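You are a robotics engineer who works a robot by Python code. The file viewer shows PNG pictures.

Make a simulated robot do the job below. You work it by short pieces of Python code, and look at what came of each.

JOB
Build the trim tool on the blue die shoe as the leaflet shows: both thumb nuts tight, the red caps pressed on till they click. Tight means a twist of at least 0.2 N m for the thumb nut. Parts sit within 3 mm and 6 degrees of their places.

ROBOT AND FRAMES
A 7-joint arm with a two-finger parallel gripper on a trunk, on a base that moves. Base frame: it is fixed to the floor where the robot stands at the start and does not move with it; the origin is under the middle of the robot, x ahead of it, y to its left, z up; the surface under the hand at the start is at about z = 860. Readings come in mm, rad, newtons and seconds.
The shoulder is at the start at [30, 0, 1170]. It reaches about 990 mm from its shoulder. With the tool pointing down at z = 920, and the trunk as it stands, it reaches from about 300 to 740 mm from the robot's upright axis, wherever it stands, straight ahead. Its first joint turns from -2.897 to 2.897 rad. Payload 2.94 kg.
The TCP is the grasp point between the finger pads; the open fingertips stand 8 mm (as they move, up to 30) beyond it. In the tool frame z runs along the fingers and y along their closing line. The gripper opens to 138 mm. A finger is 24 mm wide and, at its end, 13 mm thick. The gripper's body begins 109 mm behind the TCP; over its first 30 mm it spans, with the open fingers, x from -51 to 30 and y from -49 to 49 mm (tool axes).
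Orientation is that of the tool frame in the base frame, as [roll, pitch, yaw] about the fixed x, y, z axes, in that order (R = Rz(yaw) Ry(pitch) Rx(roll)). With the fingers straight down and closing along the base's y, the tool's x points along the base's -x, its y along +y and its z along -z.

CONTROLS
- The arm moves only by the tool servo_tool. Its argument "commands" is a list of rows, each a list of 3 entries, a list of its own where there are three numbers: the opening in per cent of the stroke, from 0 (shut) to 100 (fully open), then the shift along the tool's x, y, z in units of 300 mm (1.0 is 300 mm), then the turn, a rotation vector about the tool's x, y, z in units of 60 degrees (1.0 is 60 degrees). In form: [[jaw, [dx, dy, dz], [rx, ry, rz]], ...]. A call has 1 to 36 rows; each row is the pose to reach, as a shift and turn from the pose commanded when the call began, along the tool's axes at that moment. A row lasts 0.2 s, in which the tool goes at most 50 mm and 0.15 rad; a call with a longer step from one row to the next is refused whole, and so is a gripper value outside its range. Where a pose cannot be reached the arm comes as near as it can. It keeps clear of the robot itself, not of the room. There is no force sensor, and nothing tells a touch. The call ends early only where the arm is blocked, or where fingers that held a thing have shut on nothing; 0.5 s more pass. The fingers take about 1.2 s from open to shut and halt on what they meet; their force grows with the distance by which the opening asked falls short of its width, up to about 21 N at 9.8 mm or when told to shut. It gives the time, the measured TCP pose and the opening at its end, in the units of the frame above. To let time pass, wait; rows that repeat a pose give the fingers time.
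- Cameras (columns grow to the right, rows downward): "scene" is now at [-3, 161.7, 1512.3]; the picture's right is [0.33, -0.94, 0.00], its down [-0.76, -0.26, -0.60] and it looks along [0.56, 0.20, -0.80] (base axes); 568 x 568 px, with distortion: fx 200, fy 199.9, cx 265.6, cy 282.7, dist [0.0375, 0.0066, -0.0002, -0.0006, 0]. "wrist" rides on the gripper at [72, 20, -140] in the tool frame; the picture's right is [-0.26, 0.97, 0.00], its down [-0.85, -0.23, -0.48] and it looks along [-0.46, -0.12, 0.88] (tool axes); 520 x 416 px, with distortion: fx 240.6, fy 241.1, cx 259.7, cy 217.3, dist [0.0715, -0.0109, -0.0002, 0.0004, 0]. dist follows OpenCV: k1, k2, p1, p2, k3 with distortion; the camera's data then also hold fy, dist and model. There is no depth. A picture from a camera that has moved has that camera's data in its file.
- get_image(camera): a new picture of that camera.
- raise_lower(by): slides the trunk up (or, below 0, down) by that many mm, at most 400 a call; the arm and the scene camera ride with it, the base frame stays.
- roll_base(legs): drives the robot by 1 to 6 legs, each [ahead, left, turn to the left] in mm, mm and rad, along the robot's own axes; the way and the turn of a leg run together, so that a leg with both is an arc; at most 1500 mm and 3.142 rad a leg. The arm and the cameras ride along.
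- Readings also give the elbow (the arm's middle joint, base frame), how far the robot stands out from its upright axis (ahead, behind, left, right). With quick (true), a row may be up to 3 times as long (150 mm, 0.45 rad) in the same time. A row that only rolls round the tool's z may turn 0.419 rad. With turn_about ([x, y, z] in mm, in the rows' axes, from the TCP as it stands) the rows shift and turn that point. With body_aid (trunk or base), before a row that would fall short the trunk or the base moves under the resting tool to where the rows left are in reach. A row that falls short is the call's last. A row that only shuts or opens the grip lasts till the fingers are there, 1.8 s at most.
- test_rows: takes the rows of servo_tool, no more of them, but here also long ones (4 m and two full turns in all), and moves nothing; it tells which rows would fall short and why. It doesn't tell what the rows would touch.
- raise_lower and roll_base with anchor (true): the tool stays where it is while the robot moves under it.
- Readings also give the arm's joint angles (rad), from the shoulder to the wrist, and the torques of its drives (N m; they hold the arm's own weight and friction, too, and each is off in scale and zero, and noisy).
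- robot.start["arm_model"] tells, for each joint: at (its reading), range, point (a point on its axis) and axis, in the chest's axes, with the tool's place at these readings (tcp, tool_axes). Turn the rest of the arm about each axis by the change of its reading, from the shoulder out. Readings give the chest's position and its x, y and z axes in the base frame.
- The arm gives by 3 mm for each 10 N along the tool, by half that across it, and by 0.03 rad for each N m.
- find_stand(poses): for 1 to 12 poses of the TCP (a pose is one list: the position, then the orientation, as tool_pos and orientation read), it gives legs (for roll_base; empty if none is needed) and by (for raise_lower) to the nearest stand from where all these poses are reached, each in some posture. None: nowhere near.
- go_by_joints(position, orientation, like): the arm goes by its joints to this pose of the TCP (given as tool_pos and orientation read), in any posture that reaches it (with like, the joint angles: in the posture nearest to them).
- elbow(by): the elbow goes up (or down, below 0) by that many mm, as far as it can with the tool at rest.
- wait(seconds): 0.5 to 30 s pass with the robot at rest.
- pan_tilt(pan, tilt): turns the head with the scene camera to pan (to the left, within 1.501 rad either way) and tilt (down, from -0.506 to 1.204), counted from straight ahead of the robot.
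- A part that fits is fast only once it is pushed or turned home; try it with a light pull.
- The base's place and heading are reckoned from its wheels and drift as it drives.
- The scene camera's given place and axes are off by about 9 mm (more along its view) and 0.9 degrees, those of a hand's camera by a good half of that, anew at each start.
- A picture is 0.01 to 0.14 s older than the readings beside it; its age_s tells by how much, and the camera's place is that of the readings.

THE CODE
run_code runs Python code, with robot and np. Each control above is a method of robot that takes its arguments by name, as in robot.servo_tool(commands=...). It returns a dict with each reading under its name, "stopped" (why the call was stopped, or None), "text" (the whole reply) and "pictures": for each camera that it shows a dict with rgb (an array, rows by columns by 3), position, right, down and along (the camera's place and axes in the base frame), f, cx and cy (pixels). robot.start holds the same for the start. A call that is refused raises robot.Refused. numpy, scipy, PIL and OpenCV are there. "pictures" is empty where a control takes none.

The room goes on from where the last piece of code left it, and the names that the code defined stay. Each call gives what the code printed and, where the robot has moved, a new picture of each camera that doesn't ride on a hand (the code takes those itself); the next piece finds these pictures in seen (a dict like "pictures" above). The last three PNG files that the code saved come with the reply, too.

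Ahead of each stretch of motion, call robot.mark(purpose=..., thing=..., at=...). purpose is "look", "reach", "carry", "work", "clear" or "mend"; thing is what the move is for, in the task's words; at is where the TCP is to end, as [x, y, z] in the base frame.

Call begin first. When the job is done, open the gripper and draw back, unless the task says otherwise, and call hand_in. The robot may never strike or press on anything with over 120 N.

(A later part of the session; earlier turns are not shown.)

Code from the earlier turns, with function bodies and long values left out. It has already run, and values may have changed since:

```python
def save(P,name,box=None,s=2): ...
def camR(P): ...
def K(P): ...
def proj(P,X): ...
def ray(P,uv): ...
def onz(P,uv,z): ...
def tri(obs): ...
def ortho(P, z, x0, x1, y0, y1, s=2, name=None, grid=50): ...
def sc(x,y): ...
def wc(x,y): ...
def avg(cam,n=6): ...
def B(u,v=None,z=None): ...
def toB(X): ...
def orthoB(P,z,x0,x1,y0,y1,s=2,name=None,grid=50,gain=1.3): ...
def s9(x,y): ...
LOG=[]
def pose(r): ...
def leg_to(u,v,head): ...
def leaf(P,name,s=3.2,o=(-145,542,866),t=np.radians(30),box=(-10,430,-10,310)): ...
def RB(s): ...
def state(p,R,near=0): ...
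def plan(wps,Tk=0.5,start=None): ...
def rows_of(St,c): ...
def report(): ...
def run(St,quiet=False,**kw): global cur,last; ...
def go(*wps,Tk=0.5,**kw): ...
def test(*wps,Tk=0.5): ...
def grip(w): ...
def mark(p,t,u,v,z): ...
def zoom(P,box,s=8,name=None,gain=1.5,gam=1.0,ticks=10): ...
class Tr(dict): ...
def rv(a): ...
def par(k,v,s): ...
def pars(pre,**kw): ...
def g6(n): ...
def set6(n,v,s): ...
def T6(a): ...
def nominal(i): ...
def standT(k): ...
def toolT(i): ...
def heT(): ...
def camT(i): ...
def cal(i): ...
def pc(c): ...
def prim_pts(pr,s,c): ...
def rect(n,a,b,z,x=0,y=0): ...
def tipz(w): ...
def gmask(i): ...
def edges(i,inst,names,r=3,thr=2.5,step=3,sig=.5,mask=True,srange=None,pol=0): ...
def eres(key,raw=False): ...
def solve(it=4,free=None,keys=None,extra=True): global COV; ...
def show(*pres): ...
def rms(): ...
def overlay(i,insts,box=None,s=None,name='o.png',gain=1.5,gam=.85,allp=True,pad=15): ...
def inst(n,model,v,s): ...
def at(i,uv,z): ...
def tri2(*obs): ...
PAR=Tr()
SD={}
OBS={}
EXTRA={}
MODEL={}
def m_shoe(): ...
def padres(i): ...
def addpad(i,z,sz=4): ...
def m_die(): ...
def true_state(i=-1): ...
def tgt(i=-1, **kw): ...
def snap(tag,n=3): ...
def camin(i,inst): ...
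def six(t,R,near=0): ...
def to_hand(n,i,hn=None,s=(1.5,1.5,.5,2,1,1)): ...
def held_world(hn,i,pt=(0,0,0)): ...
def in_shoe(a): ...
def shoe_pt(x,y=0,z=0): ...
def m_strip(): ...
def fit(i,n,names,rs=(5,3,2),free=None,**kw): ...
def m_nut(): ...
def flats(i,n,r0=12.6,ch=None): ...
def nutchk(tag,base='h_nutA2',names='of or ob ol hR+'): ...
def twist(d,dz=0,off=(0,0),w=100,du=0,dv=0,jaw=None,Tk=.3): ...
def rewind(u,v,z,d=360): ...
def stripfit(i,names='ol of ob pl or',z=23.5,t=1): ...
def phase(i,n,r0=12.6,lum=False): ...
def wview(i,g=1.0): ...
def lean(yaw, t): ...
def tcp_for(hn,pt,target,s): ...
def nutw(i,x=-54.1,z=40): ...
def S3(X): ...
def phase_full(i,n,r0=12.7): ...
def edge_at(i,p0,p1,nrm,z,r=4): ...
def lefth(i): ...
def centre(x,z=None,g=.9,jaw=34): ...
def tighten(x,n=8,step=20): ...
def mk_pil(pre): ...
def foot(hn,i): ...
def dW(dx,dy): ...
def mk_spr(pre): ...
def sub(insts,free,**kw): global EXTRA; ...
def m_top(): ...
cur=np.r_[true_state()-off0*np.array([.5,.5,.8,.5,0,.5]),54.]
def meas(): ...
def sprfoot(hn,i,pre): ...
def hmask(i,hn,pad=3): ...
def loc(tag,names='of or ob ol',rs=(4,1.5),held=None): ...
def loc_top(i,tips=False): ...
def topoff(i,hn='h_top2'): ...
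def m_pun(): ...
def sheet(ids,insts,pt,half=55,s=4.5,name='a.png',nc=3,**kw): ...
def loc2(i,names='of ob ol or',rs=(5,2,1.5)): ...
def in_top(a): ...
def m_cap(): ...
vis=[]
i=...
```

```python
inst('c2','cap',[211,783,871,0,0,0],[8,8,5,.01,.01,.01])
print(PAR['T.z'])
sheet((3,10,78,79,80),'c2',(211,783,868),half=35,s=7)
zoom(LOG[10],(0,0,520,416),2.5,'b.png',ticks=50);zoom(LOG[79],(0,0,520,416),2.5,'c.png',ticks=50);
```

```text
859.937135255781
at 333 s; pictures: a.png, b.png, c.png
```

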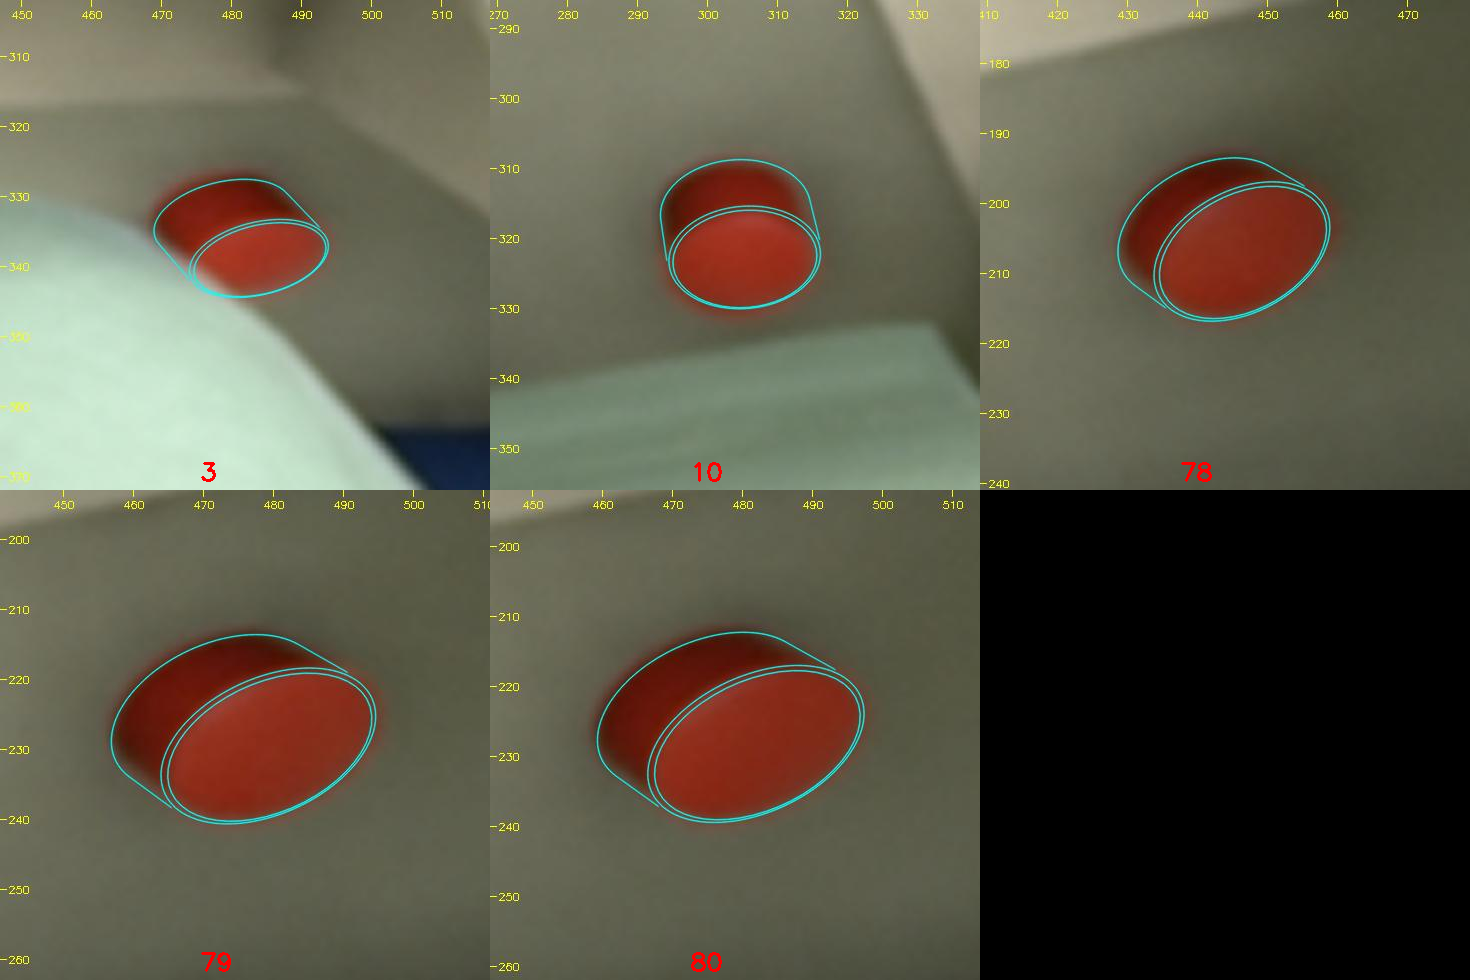

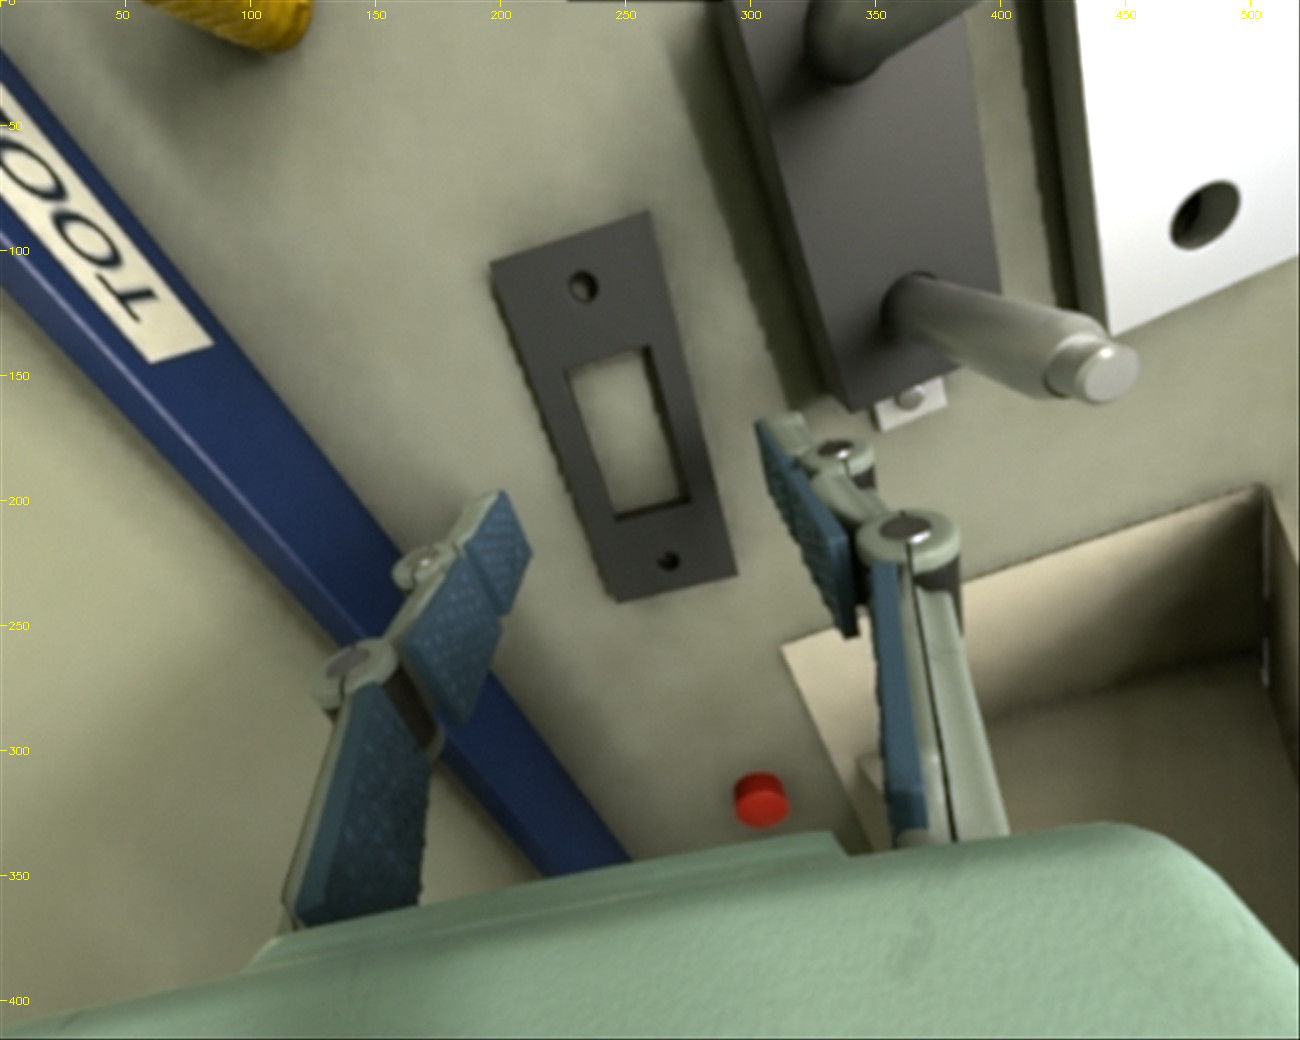

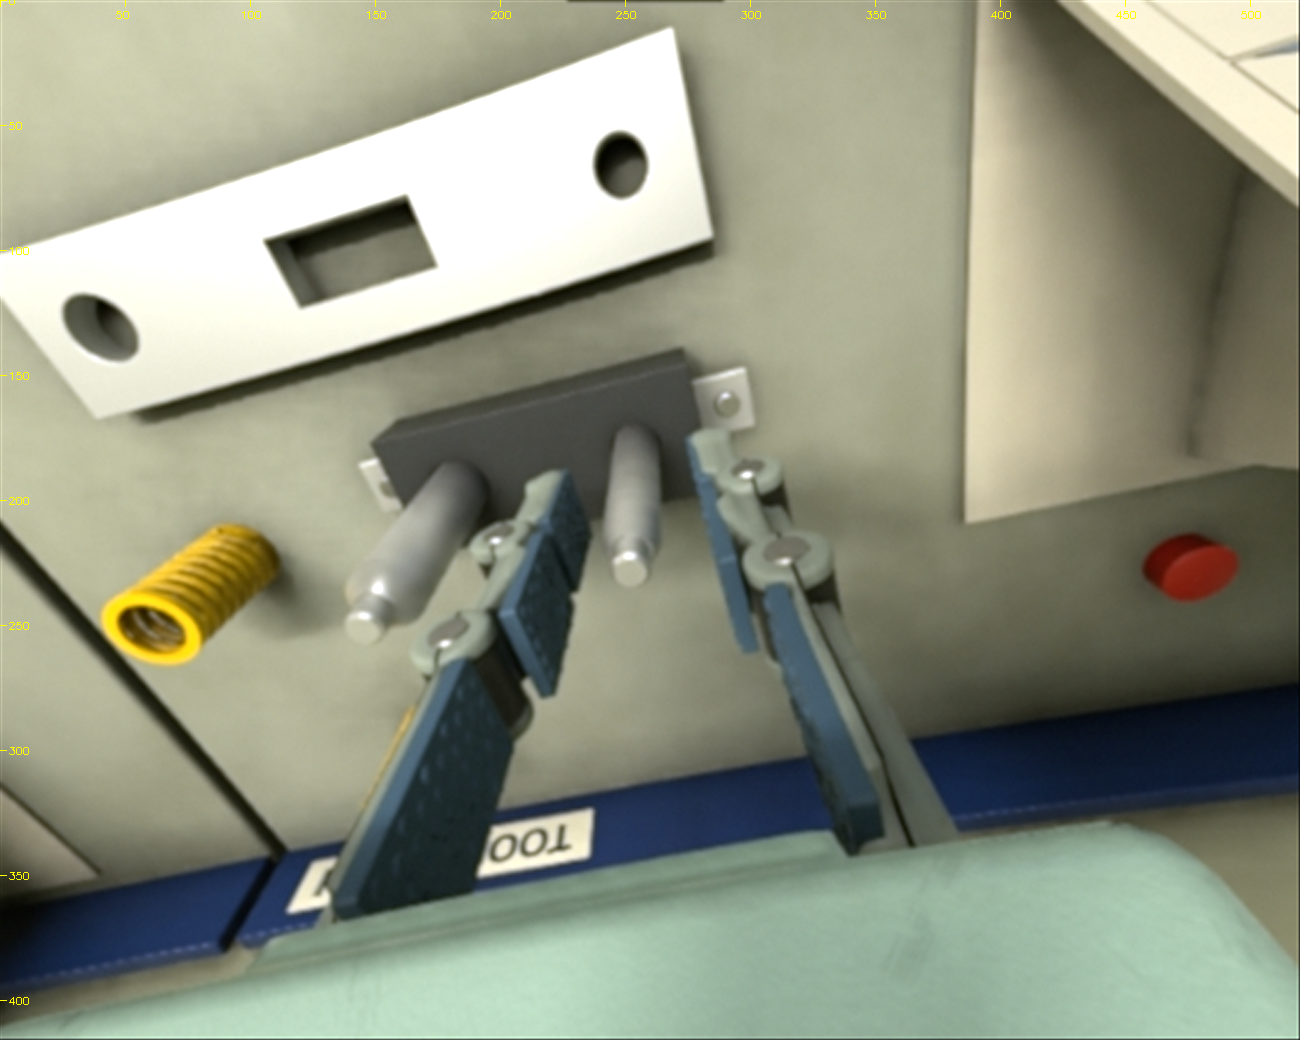

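```python
EXTRA['c2_on']=lambda:np.array([(PAR['c2.2']-PAR['C.h']-860)/.5])
for r in (2.5,1.5):
    for i in (10,78,79,80): edges(i,'c2','tf bn tn',r,step=2,thr=1.5)
    edges(3,'c2','tn bn',r,step=2,thr=1.5)
    sub(['c1','c2'],('c1.','c2.','C.'),rb=r*.6)
show('c1','c2','C')
mark('clear','punch',233,451,1020)
grip(46)
snap('punch released');i=len(LOG)-1;hmask(i,'h_pun',6)
loc2(i)
t0=g6('top3');inst('pun2','pun',[t0[0],t0[1],t0[2]+13,t0[3],0,0],[2,2,3,2,.2,.2])
fit(i,'pun2','of ob or ul',(3,2,1.5));print(in_top(g6('pun2')))
overlay(i,'pun2 top3',(200,130,320,260),7,'b.png',gain=1.3);zoom(LOG[i],(200,130,320,260),7,'c.png',gain=2);
test(dict(z=1020),dict(u=60,v=440,z=1020,yaw=-70),dict(u=-188,v=413,z=925,yaw=-50,tu=0,tv=0,jaw=44),dict(z=893))
```

```text
c1 0=-187.99(0.10) 1=415.08(0.10) 2=870.77(0.21) 3=-0.00(0.01) 4=0.00(0.01) 5=0.00(0.01)
c2 0=210.31(0.26) 1=783.07(0.24) 2=870.62(0.31) 3=-0.00(0.01) 4=0.00(0.01) 5=-0.00(0.01)
C r=14.19(0.05) c=1.00(0.01) h=10.78(0.18)
t=333.5 cmd [233.1 448.6 982.  -91.3   0.3   0.2  46. ] 
  meas-cmd [ 0.29  3.08 -2.45 -0.4   0.15  0.04] w 45.7 stopped None 
  q [-0.721, 0.211, -0.475, 2.327, 0.166, 0.625, 1.714] tau [0.49, -10.46, -0.61, -4.98, -0.27, -0.04, 0.14] trunk [-390.0, 64.0]
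snap 124 punch released cam in tool [  72.33   20.33 -140.76] [-19.96 -26.   102.69]
  true-cmd [-0.27  3.51 -1.21 -0.43  0.15  0.01] res 0.16 sd [0.16 0.13 0.22 0.07 0.08 0.07]
[ 0.    0.12 13.    0.   -0.54  0.01]
15 rows: every row is in reach
at 334 s; pictures: scene, b.png, c.png
```

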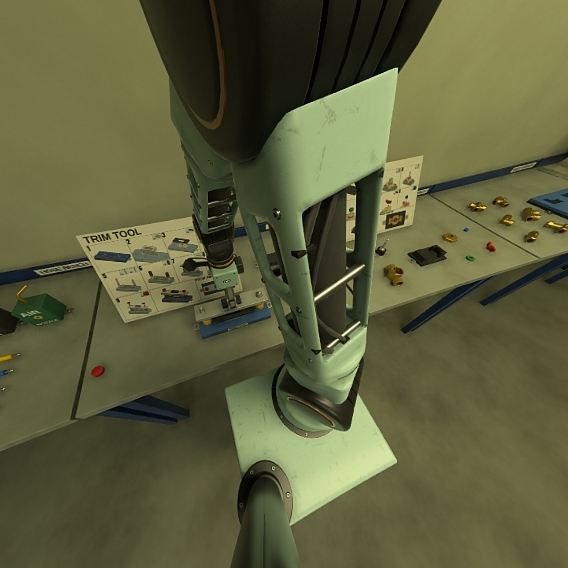

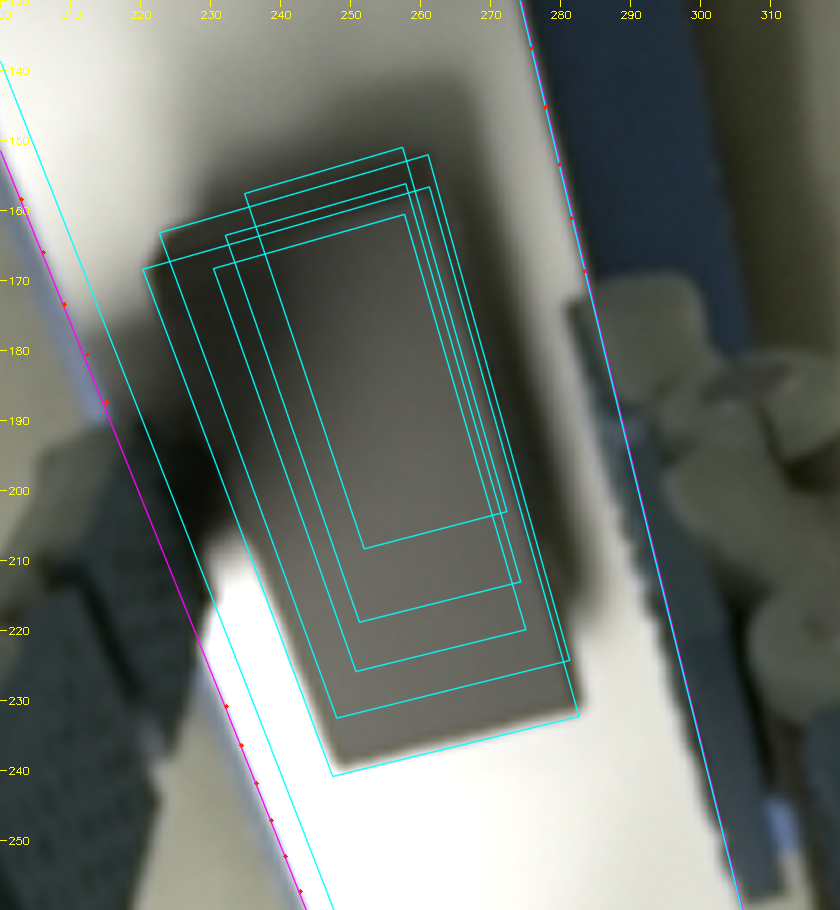

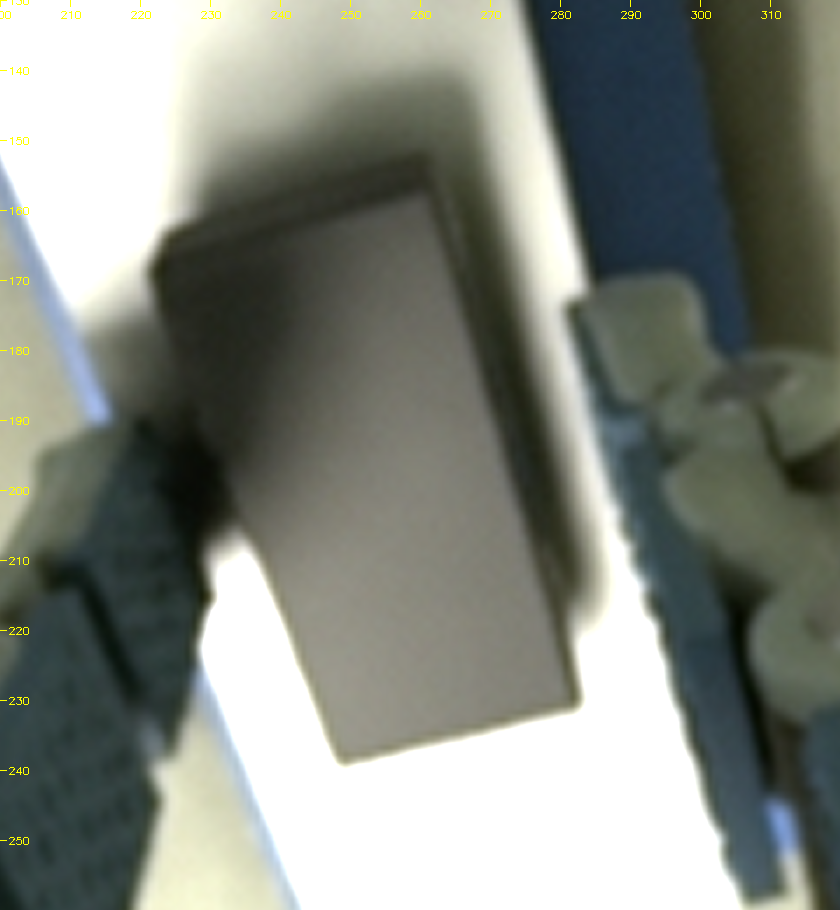

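```python
mark('reach','red cap',-188,415,892.5)
go(dict(z=1022),dict(u=70,v=438,z=1022,yaw=-72),dict(u=-188,v=413,z=925,yaw=-52,tu=0,tv=0,jaw=44))
snap('over cap1');i=len(LOG)-1
for r in (5,2,1.5):
    edges(i,'c1','tf bn',r,step=2);solve(free=(f'v{i}.',),keys=[(i,'c1')],extra=False,rb=r*.6)
print(true_state(),true_state()-cur[:6],np.round([SD[f'v{i}.{k}'] for k in range(6)],2))
overlay(i,'c1 shoe top3',(0,0,520,416),2.5,'a.png');overlay(i,'c1',(215,145,295,225),9,'b.png')
```

```text
t=336.9 cmd [-188.  413.  925.  -52.    0.    0.   44.] 
  meas-cmd [ 0.77  1.7  -3.75 -0.28  0.16  0.07] w 45.7 stopped None 
  q [-1.141, 0.838, -0.112, 1.408, 0.103, 0.897, 1.909] tau [-0.14, -22.07, -0.25, -7.38, -0.14, -0.12, 0.21] trunk [-390.0, 64.0]
snap 125 over cap1 cam in tool [  72.43   18.73 -141.12] [-20.06 -25.96 102.79]
[-186.79  414.29  922.09  -52.29    0.22    0.07] [ 1.21  1.29 -2.91 -0.29  0.22  0.07] [0.22 0.19 0.45 0.08 0.08 0.08]
at 337 s; pictures: scene, a.png, b.png
```

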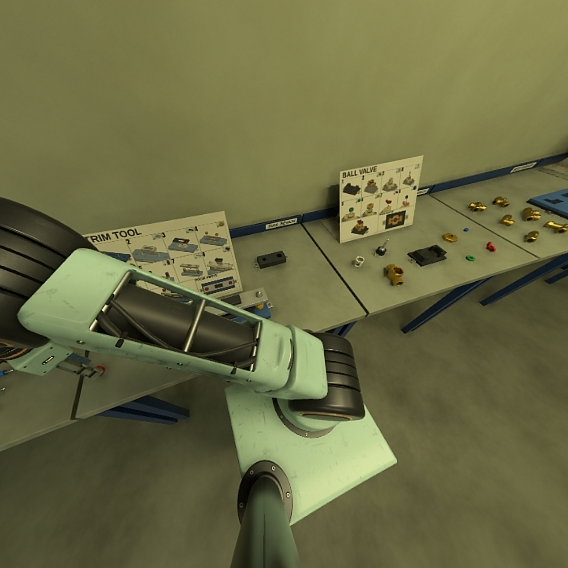

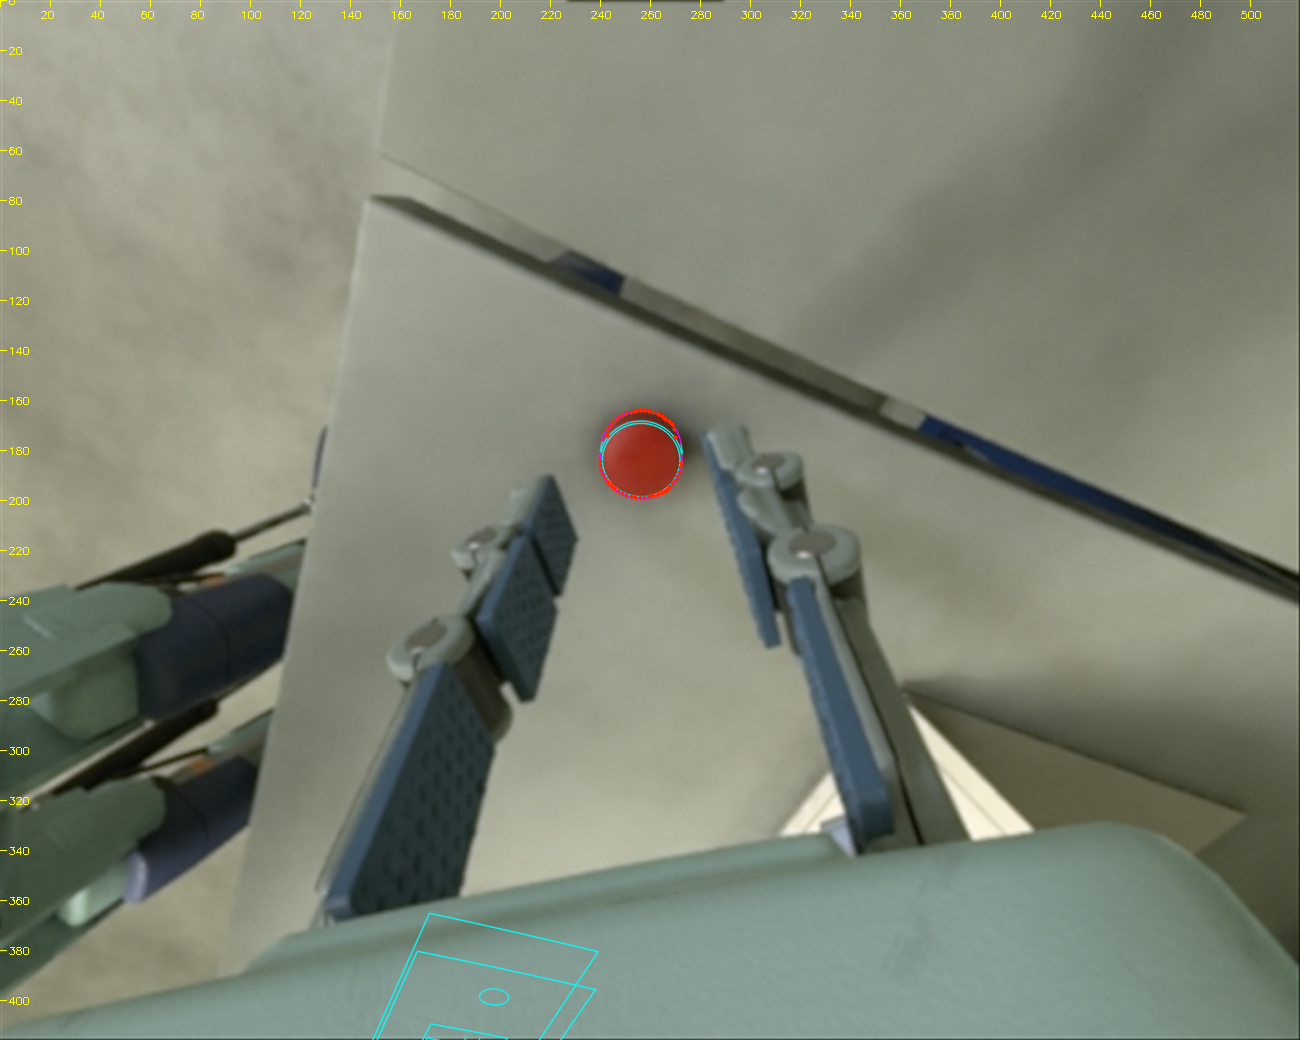

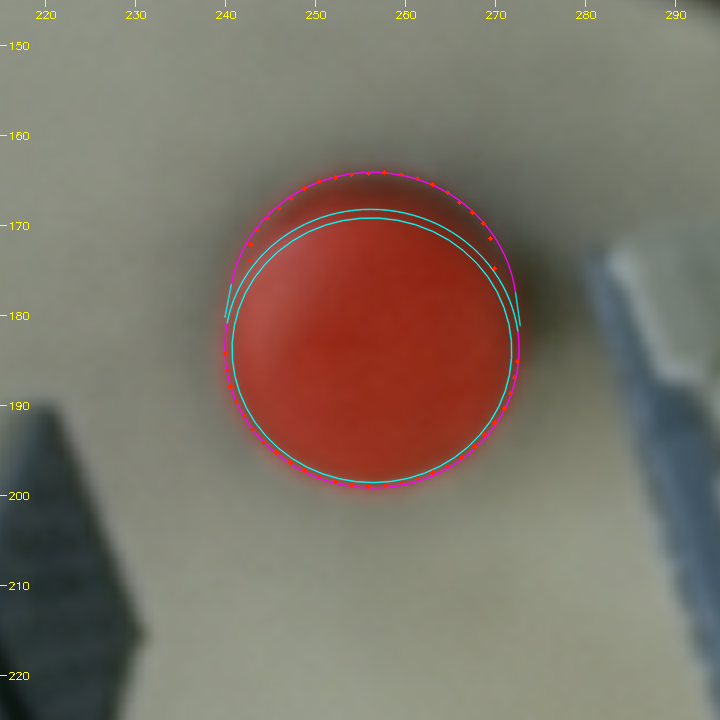

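```python
go(dict(**tgt(u=-188,v=415,z=892.3,tu=0,tv=0),jaw=39,sp=80))
grip(0)
snap('cap1 gripped');i=len(LOG)-1
for r in (5,2,1.5):
    edges(i,'c1','tf bn',r,step=2);solve(free=(f'v{i}.',),keys=[(i,'c1')],extra=False,rb=r*.6)
print(true_state(),true_state()-cur[:6])
to_hand('c1',i,s=(1.5,1.5,.5,.01,.3,.3));fit(i,'h_c1','tf bn',(3,1.5),step=2);show('h_c1')
overlay(i,'h_c1',(205,145,315,245),8,'b.png')
```

```text
t=338.3 cmd [-189.21  413.71  895.21  -52.     -0.22   -0.07   39.  ] 
  meas-cmd [-0.46  3.14 -1.35 -0.33 -0.05  0.32] w 39.6 stopped None 
  q [-1.127, 0.894, -0.103, 1.395, 0.113, 0.859, 1.895] tau [-0.02, -22.44, -0.77, -7.17, -0.21, -0.11, 0.23] trunk [-390.0, 64.0]
t=339.1 cmd [-189.21  413.71  895.21  -52.     -0.22   -0.07    0.  ] 
  meas-cmd [ 0.18  3.15 -1.95 -0.39 -0.2  -0.16] w 27.3 stopped None 
  q [-1.127, 0.901, -0.105, 1.381, 0.112, 0.873, 1.897] tau [0.4, -22.06, -0.69, -7.4, -0.22, 0.03, 0.14] trunk [-390.0, 64.0]
snap 126 cap1 gripped cam in tool [  72.15   20.04 -139.51] [-19.87 -26.04 102.66]
[-187.6   416.2   893.53  -52.36   -0.47   -0.27] [ 1.61  2.49 -1.67 -0.36 -0.24 -0.19]
h_c1 0=-0.15(0.31) 1=-1.05(0.24) 2=-22.77(0.47) 3=52.36(0.01) 4=0.08(0.30) 5=0.54(0.30)
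at 339 s; pictures: scene, b.png
```

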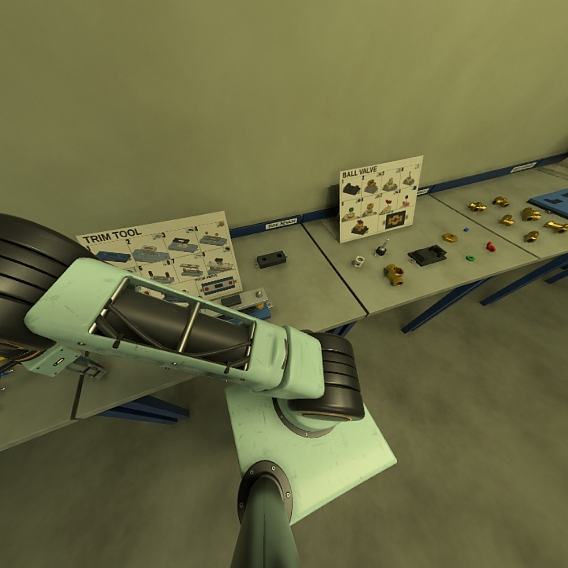

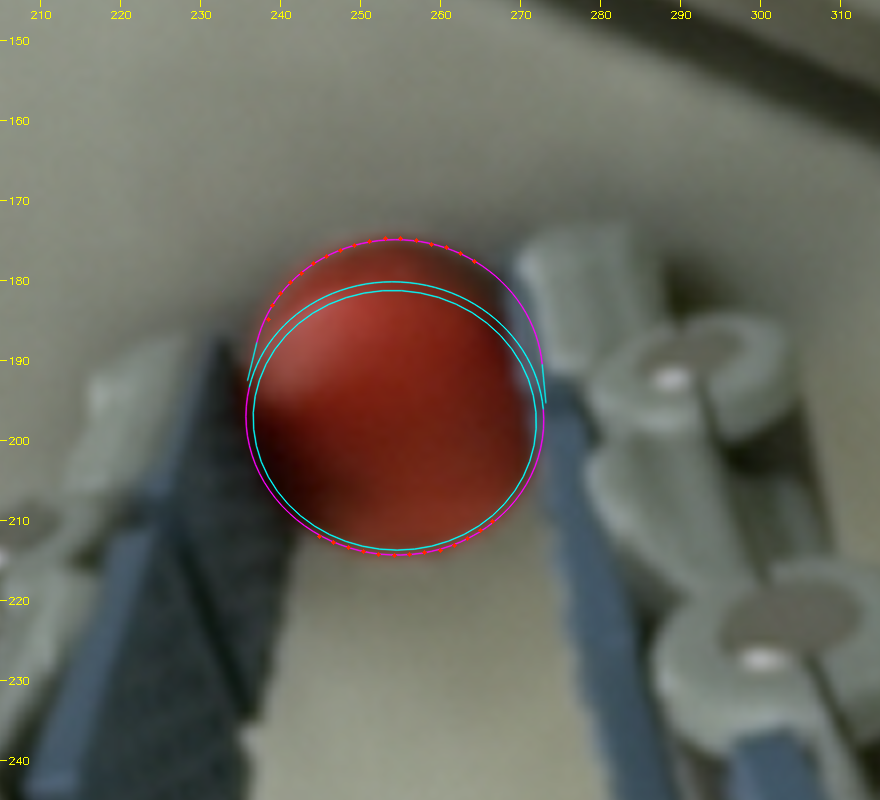

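```python
def m_tip():
    return dict(top=('C',0,0,0,PAR['TP.r']))
MODEL['tip']=m_tip;pars('TP',r=(4.3,.5))
t,R_=T6(g6('top3'))
for n,x in (('tL',-94.2),('tR',94.2)):
    p=t+R_@np.array([x,0,0]);inst(n,'tip',[p[0],p[1],973.5,0,0,0],[1,1,2,.01,.01,.01]);print(p)
sheet((117,118,121,122,123,124),'tL top3',(138.5,454,965),half=27,s=9,gain=1.2)
sheet((117,118,121,122,123,124),'tR top3',(327,449,965),half=27,s=9,gain=1.2,name='b.png')
```

```text
[139.19 454.38 949.12]
[327.51 448.75 949.15]
at 339 s; pictures: a.png, b.png
```

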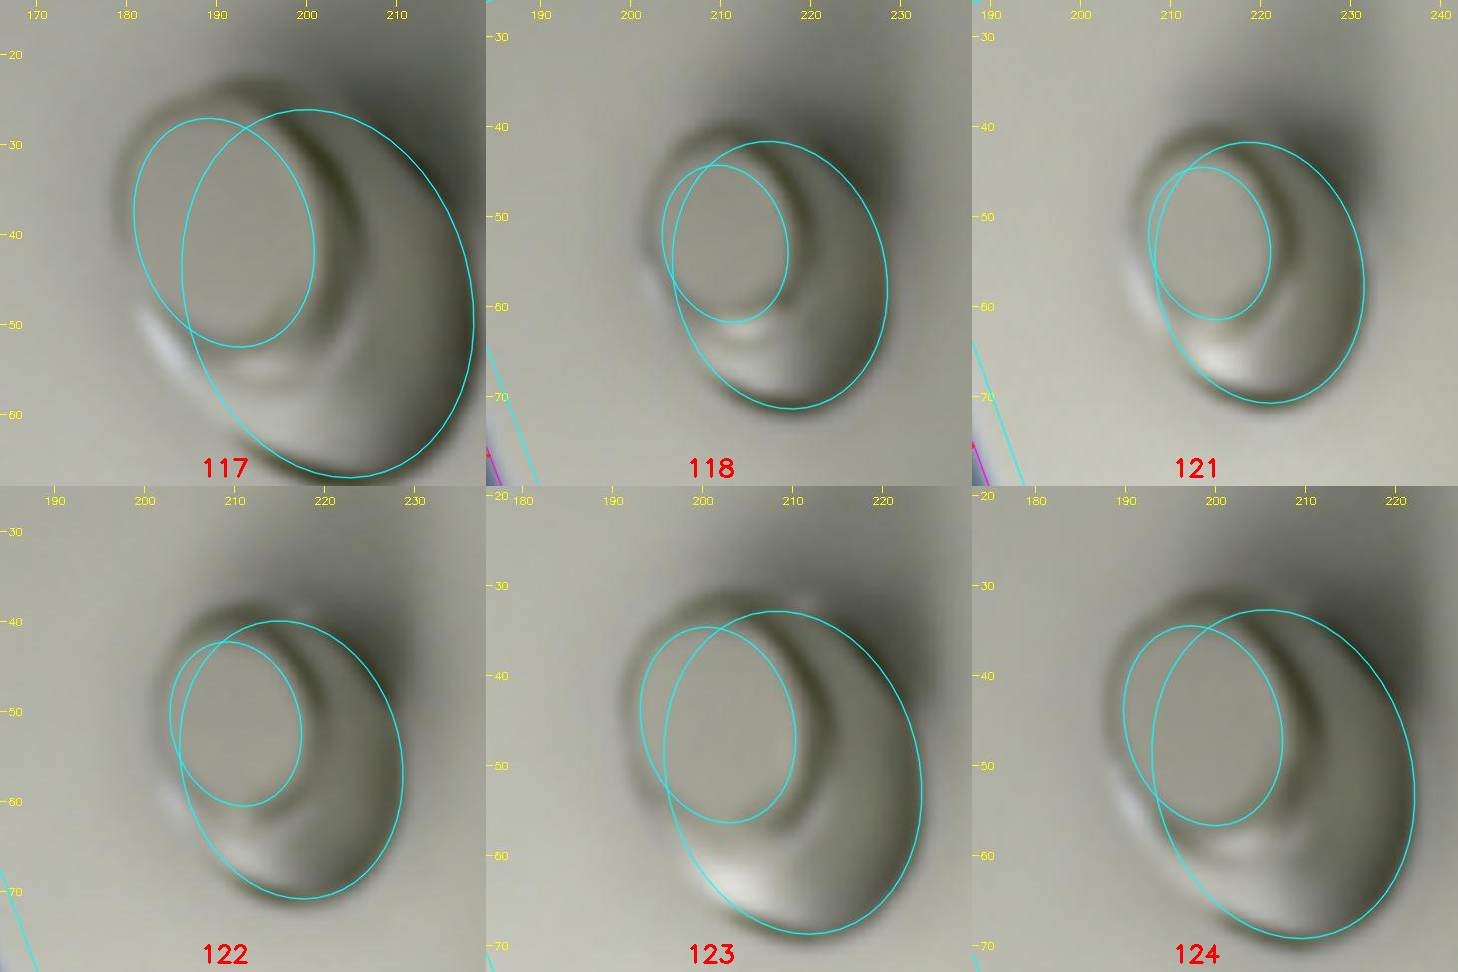

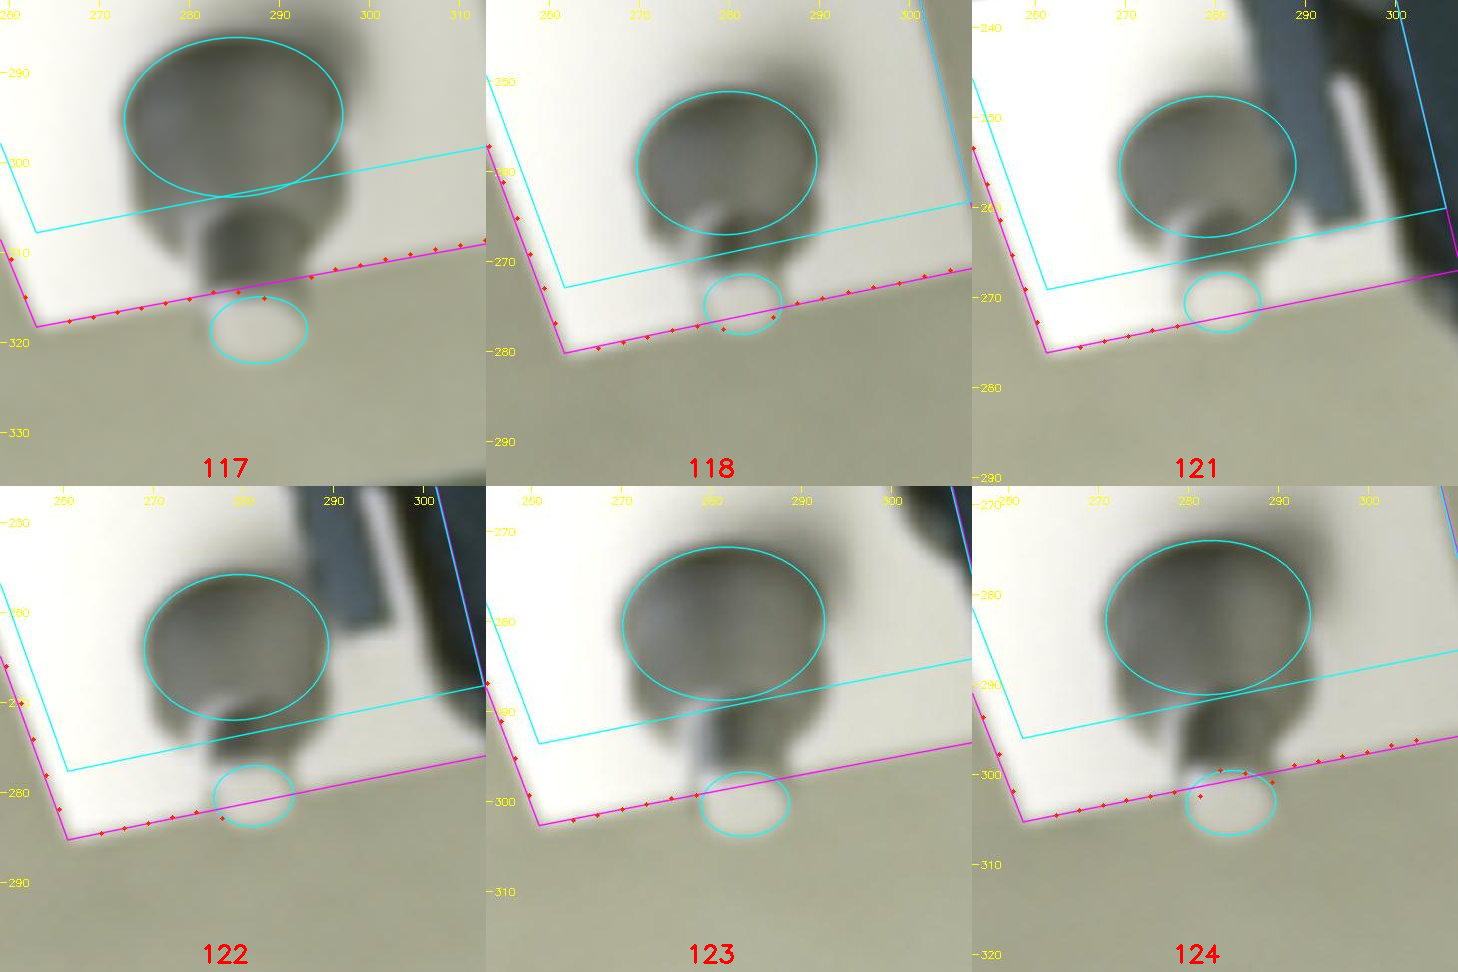

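```python
set6('tL',[138.8,454.35,973.7,0,0,0]);set6('tR',[327.3,448.75,973.7,0,0,0])
p=tcp_for('h_c1',(0,0,-10.8),g6('tL')[:3]+[0,0,6],dict(yaw=-80,tu=0,tv=0));print(p)
mark('carry','red cap',p[0],p[1],p[2]-12)
go(dict(z=950),dict(u=-60,v=430,z=1030,yaw=-62,tu=0,tv=0),dict(u=p[0]-.3,v=p[1]-2.5,z=1035,yaw=-79.8),dict(z=p[2]+1,sp=80))
snap('cap1 over tip');i=len(LOG)-1
fit(i,'h_c1','tf bn',(3,1.5),step=2);show('h_c1');hmask(i,'h_c1');hmask(i,'pun2')
loc2(i)
def capoff(i,hn,tip): 
    w=held_world(hn,i,(0,0,-10.8));print('  cap bottom - tip',w[:3]-g6(tip)[:3],'tilt',w[4:]);return w[:3]-g6(tip)[:3]
capoff(i,'h_c1','tL')
overlay(i,'h_c1 top3 tL tR',(0,0,520,416),2.5,'a.png',gain=1.2);overlay(i,'h_c1 top3 tL',(200,130,320,260),7,'b.png',gain=1.2)
```

```text
Traceback (most recent call last):
  File "code132", line 1, in <module>
    set6('tL',[138.8,454.35,973.7,0,0,0]);set6('tR',[327.3,448.75,973.7,0,0,0])
    ~~~~^^^^^^^^^^^^^^^^^^^^^^^^^^^^^^^^^
TypeError: set6() missing 1 required positional argument: 's'
at 339 s; pictures: none, as the robot has not moved
```

```python
s_=[1,1,2,.01,.01,.01]
inst('tL','tip',[138.8,454.35,973.7,0,0,0],s_);inst('tR','tip',[327.3,448.75,973.7,0,0,0],s_)
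p=tcp_for('h_c1',(0,0,-10.8),g6('tL')[:3]+np.array([0,0,6]),dict(yaw=-80,tu=0,tv=0));print(p)
assert np.linalg.norm(p-[139,454,1013])<5
mark('carry','red cap',p[0],p[1],p[2]-12)
go(dict(z=950),dict(u=-60,v=430,z=1030,yaw=-62,tu=0,tv=0),dict(u=p[0]-.3,v=p[1]-2.5,z=1035,yaw=-79.8),dict(z=p[2]+1,sp=80))
snap('cap1 over tip');i=len(LOG)-1
fit(i,'h_c1','tf bn',(3,1.5),step=2);show('h_c1');hmask(i,'h_c1');hmask(i,'pun2')
loc2(i)
def capoff(i,hn,tip): 
    w=held_world(hn,i,(0,0,-10.8));print('  cap bottom - tip',w[:3]-g6(tip)[:3],'tilt',w[4:]);return w[:3]-g6(tip)[:3]
capoff(i,'h_c1','tL')
overlay(i,'h_c1 top3 tL tR',(0,0,520,416),2.5,'a.png',gain=1.2);overlay(i,'h_c1 top3 tL',(200,130,320,260),7,'b.png',gain=1.2)
```

```text
[ 139.86  454.28 1013.27]
t=342.3 cmd [ 139.56  451.78 1014.27  -79.8     0.      0.      0.  ] 
  meas-cmd [-1.29  2.08 -1.77 -0.32 -0.12 -0.11] w 27.3 stopped None 
  q [-0.834, 0.225, -0.342, 2.168, 0.108, 0.768, 1.812] tau [0.02, -12.32, 0.07, -6.58, -0.28, -0.14, 0.17] trunk [-390.0, 64.0]
snap 127 cap1 over tip cam in tool [  72.31   19.42 -139.7 ] [-19.94 -25.85 102.69]
h_c1 0=-0.20(0.24) 1=-1.00(0.21) 2=-22.86(0.45) 3=52.36(0.01) 4=0.08(0.30) 5=0.54(0.30)
  true-cmd [-1.1   2.65 -2.11 -0.26 -0.06 -0.06] res 0.14 sd [0.19 0.26 0.38 0.07 0.08 0.07]
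  cap bottom - tip [-1.33  0.17  4.79] tilt [ 0.48 -0.04]
at 342 s; pictures: scene, a.png, b.png
```

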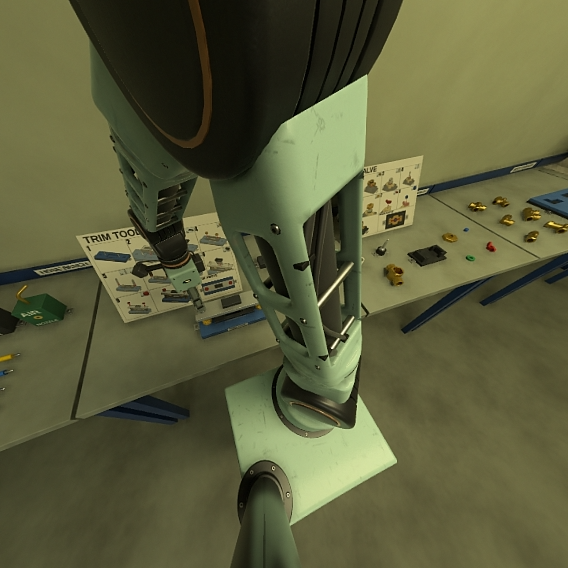

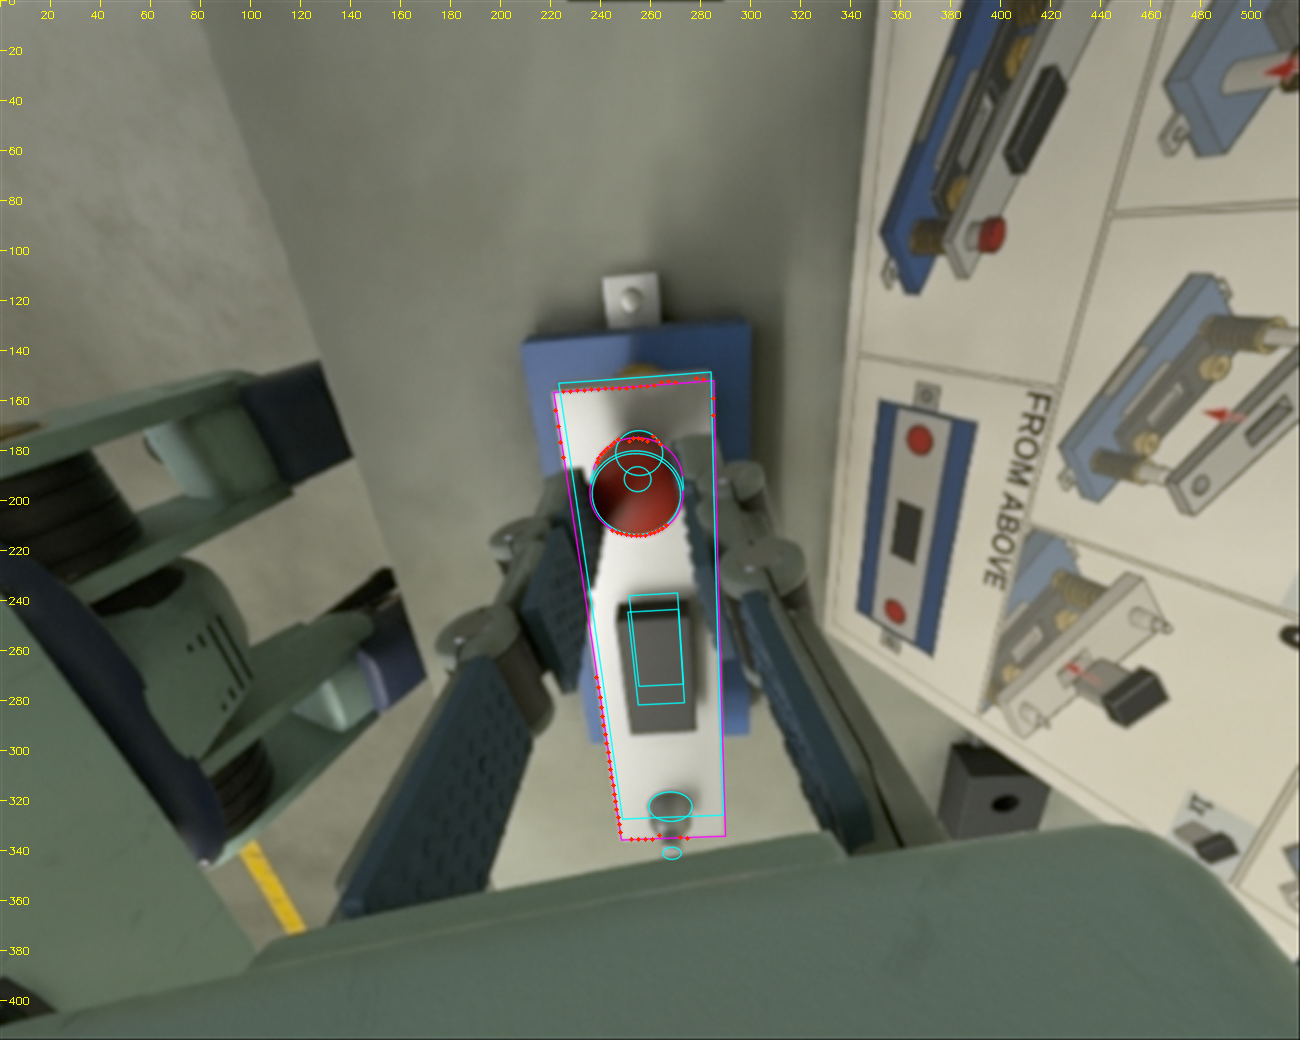

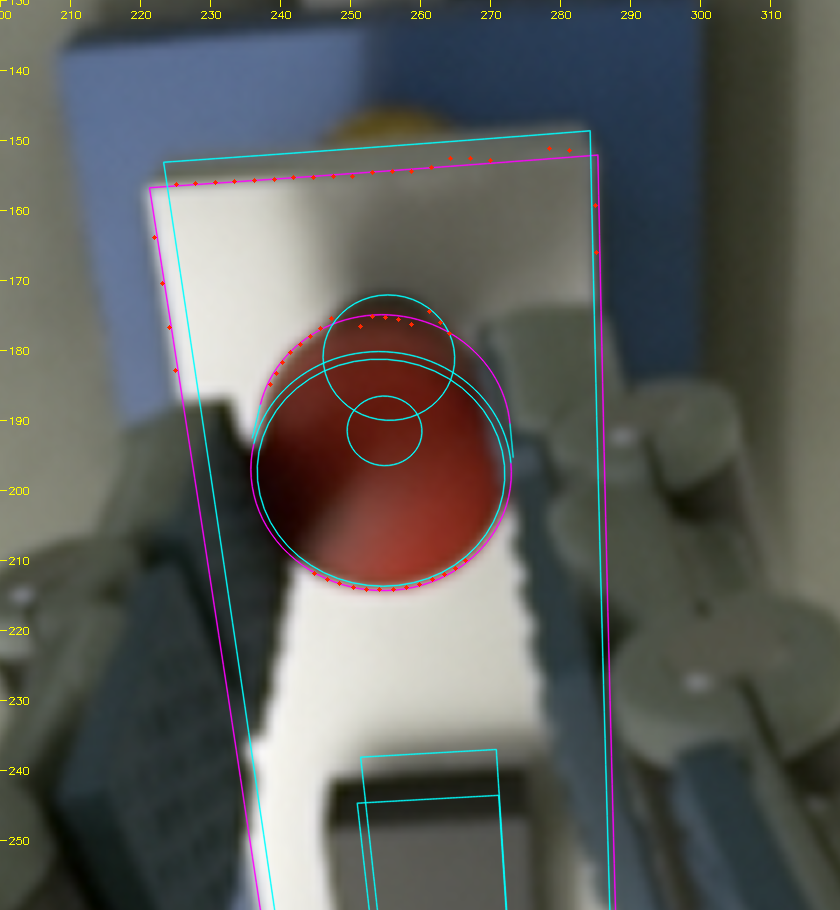

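```python
def capchk(tag,hn='h_c1',tip='tL',names='of ob ol or',show_=True):
    snap(tag);i=len(LOG)-1
    g=g6(hn);inst('h_tmp','cap',g,[.05,.05,3,.01,.01,.01]);OBS_keys=[k for k in OBS if k[1]=='h_tmp']
    for k in OBS_keys: OBS.pop(k)
    fit(i,'h_tmp','tf bn',(4,1.5),step=2);print('  slip in hand',(g6('h_tmp')-g)[:3])
    hmask(i,hn);hmask(i,'pun2');loc2(i,names);o=capoff(i,hn,tip)
    if show_: overlay(i,hn+' top3 '+tip,(200,130,320,260),6,'b.png',gain=1.2)
    return o
go(dict(du=1.3,dv=-0.1,dz=-3.3,dtu=-0.2,sp=15))
o=capchk('cap1 at tip')
```

```text
t=343.4 cmd [ 140.86  451.68 1010.97  -79.8    -0.2     0.      0.  ] 
  meas-cmd [ 0.69  1.51 -2.57 -0.15  0.1   0.12] w 27.3 stopped None 
  q [-0.831, 0.227, -0.342, 2.176, 0.11, 0.756, 1.805] tau [0.02, -11.89, -0.48, -6.66, -0.3, -0.06, 0.15] trunk [-390.0, 64.0]
snap 128 cap1 at tip cam in tool [  71.78   19.78 -139.19] [-19.98 -26.06 102.82]
Traceback (most recent call last):
  File "code134", line 10, in <module>
    o=capchk('cap1 at tip')
  File "code134", line 5, in capchk
    fit(i,'h_tmp','tf bn',(4,1.5),step=2);print('  slip in hand',(g6('h_tmp')-g)[:3])
                                                                  ~~~~~~~~~~~^~
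TypeError: unsupported operand type(s) for -: 'list' and 'list'
at 343 s; pictures: scene
```

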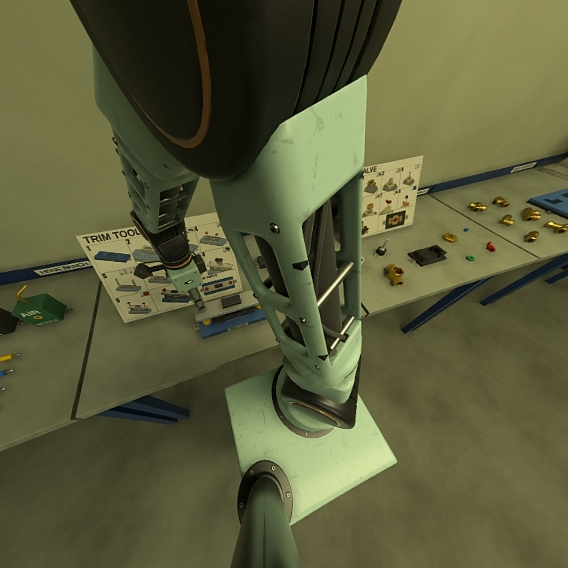

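```python
def capchk(tag,hn='h_c1',tip='tL',names='of ob ol or',show_=True):
    snap(tag);i=len(LOG)-1
    g=np.array(g6(hn));inst('h_tmp','cap',g,[.05,.05,3,.01,.01,.01])
    for k in [k for k in OBS if k[1]=='h_tmp']: OBS.pop(k)
    fit(i,'h_tmp','tf bn',(4,1.5),step=2);print('  slip in hand',(g6('h_tmp')-g)[:3])
    hmask(i,hn);hmask(i,'pun2');loc2(i,names);o=capoff(i,hn,tip)
    if show_: overlay(i,hn+' top3 '+tip,(200,130,320,260),6,'b.png',gain=1.2)
    return o
o=capchk('cap1 at tip')
```

```text
snap 129 cap1 at tip cam in tool [  71.78   19.78 -139.19] [-19.98 -26.06 102.82]
  slip in hand [-0.   0.  -0.2]
  true-cmd [ 0.47  1.88 -2.58 -0.21  0.11  0.04] res 0.17 sd [0.18 0.25 0.38 0.07 0.08 0.07]
  cap bottom - tip [ 1.48 -0.71  1.03] tilt [0.46 0.06]
at 343 s; pictures: b.png
```

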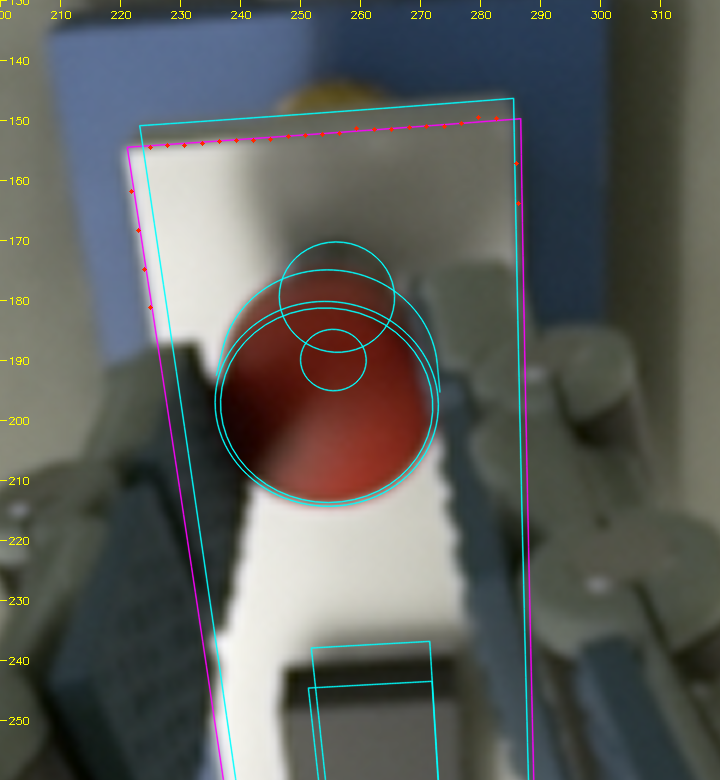

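```python
go(dict(du=-0.9,dv=0.4,dz=-0.5,sp=10),dict(dz=-5,sp=12))
o=capchk('cap1 on tip')
```

```text
t=344.8 cmd [ 139.96  452.08 1005.47  -79.8    -0.2     0.      0.  ] 
  meas-cmd [-0.3   1.51 -1.77 -0.15  0.1   0.12] w 27.3 stopped None 
  q [-0.829, 0.239, -0.339, 2.176, 0.117, 0.745, 1.801] tau [0.51, -11.8, -0.48, -6.74, -0.14, -0.14, 0.15] trunk [-390.0, 64.0]
snap 130 cap1 on tip cam in tool [  72.     19.77 -139.69] [-19.97 -26.25 102.83]
  slip in hand [-0.   -0.   -0.43]
  true-cmd [-0.16  2.12 -1.74 -0.21  0.07  0.01] res 0.15 sd [0.21 0.26 0.44 0.07 0.08 0.08]
  cap bottom - tip [-0.03 -0.11 -3.63] tilt [0.41 0.03]
at 345 s; pictures: scene, b.png
```

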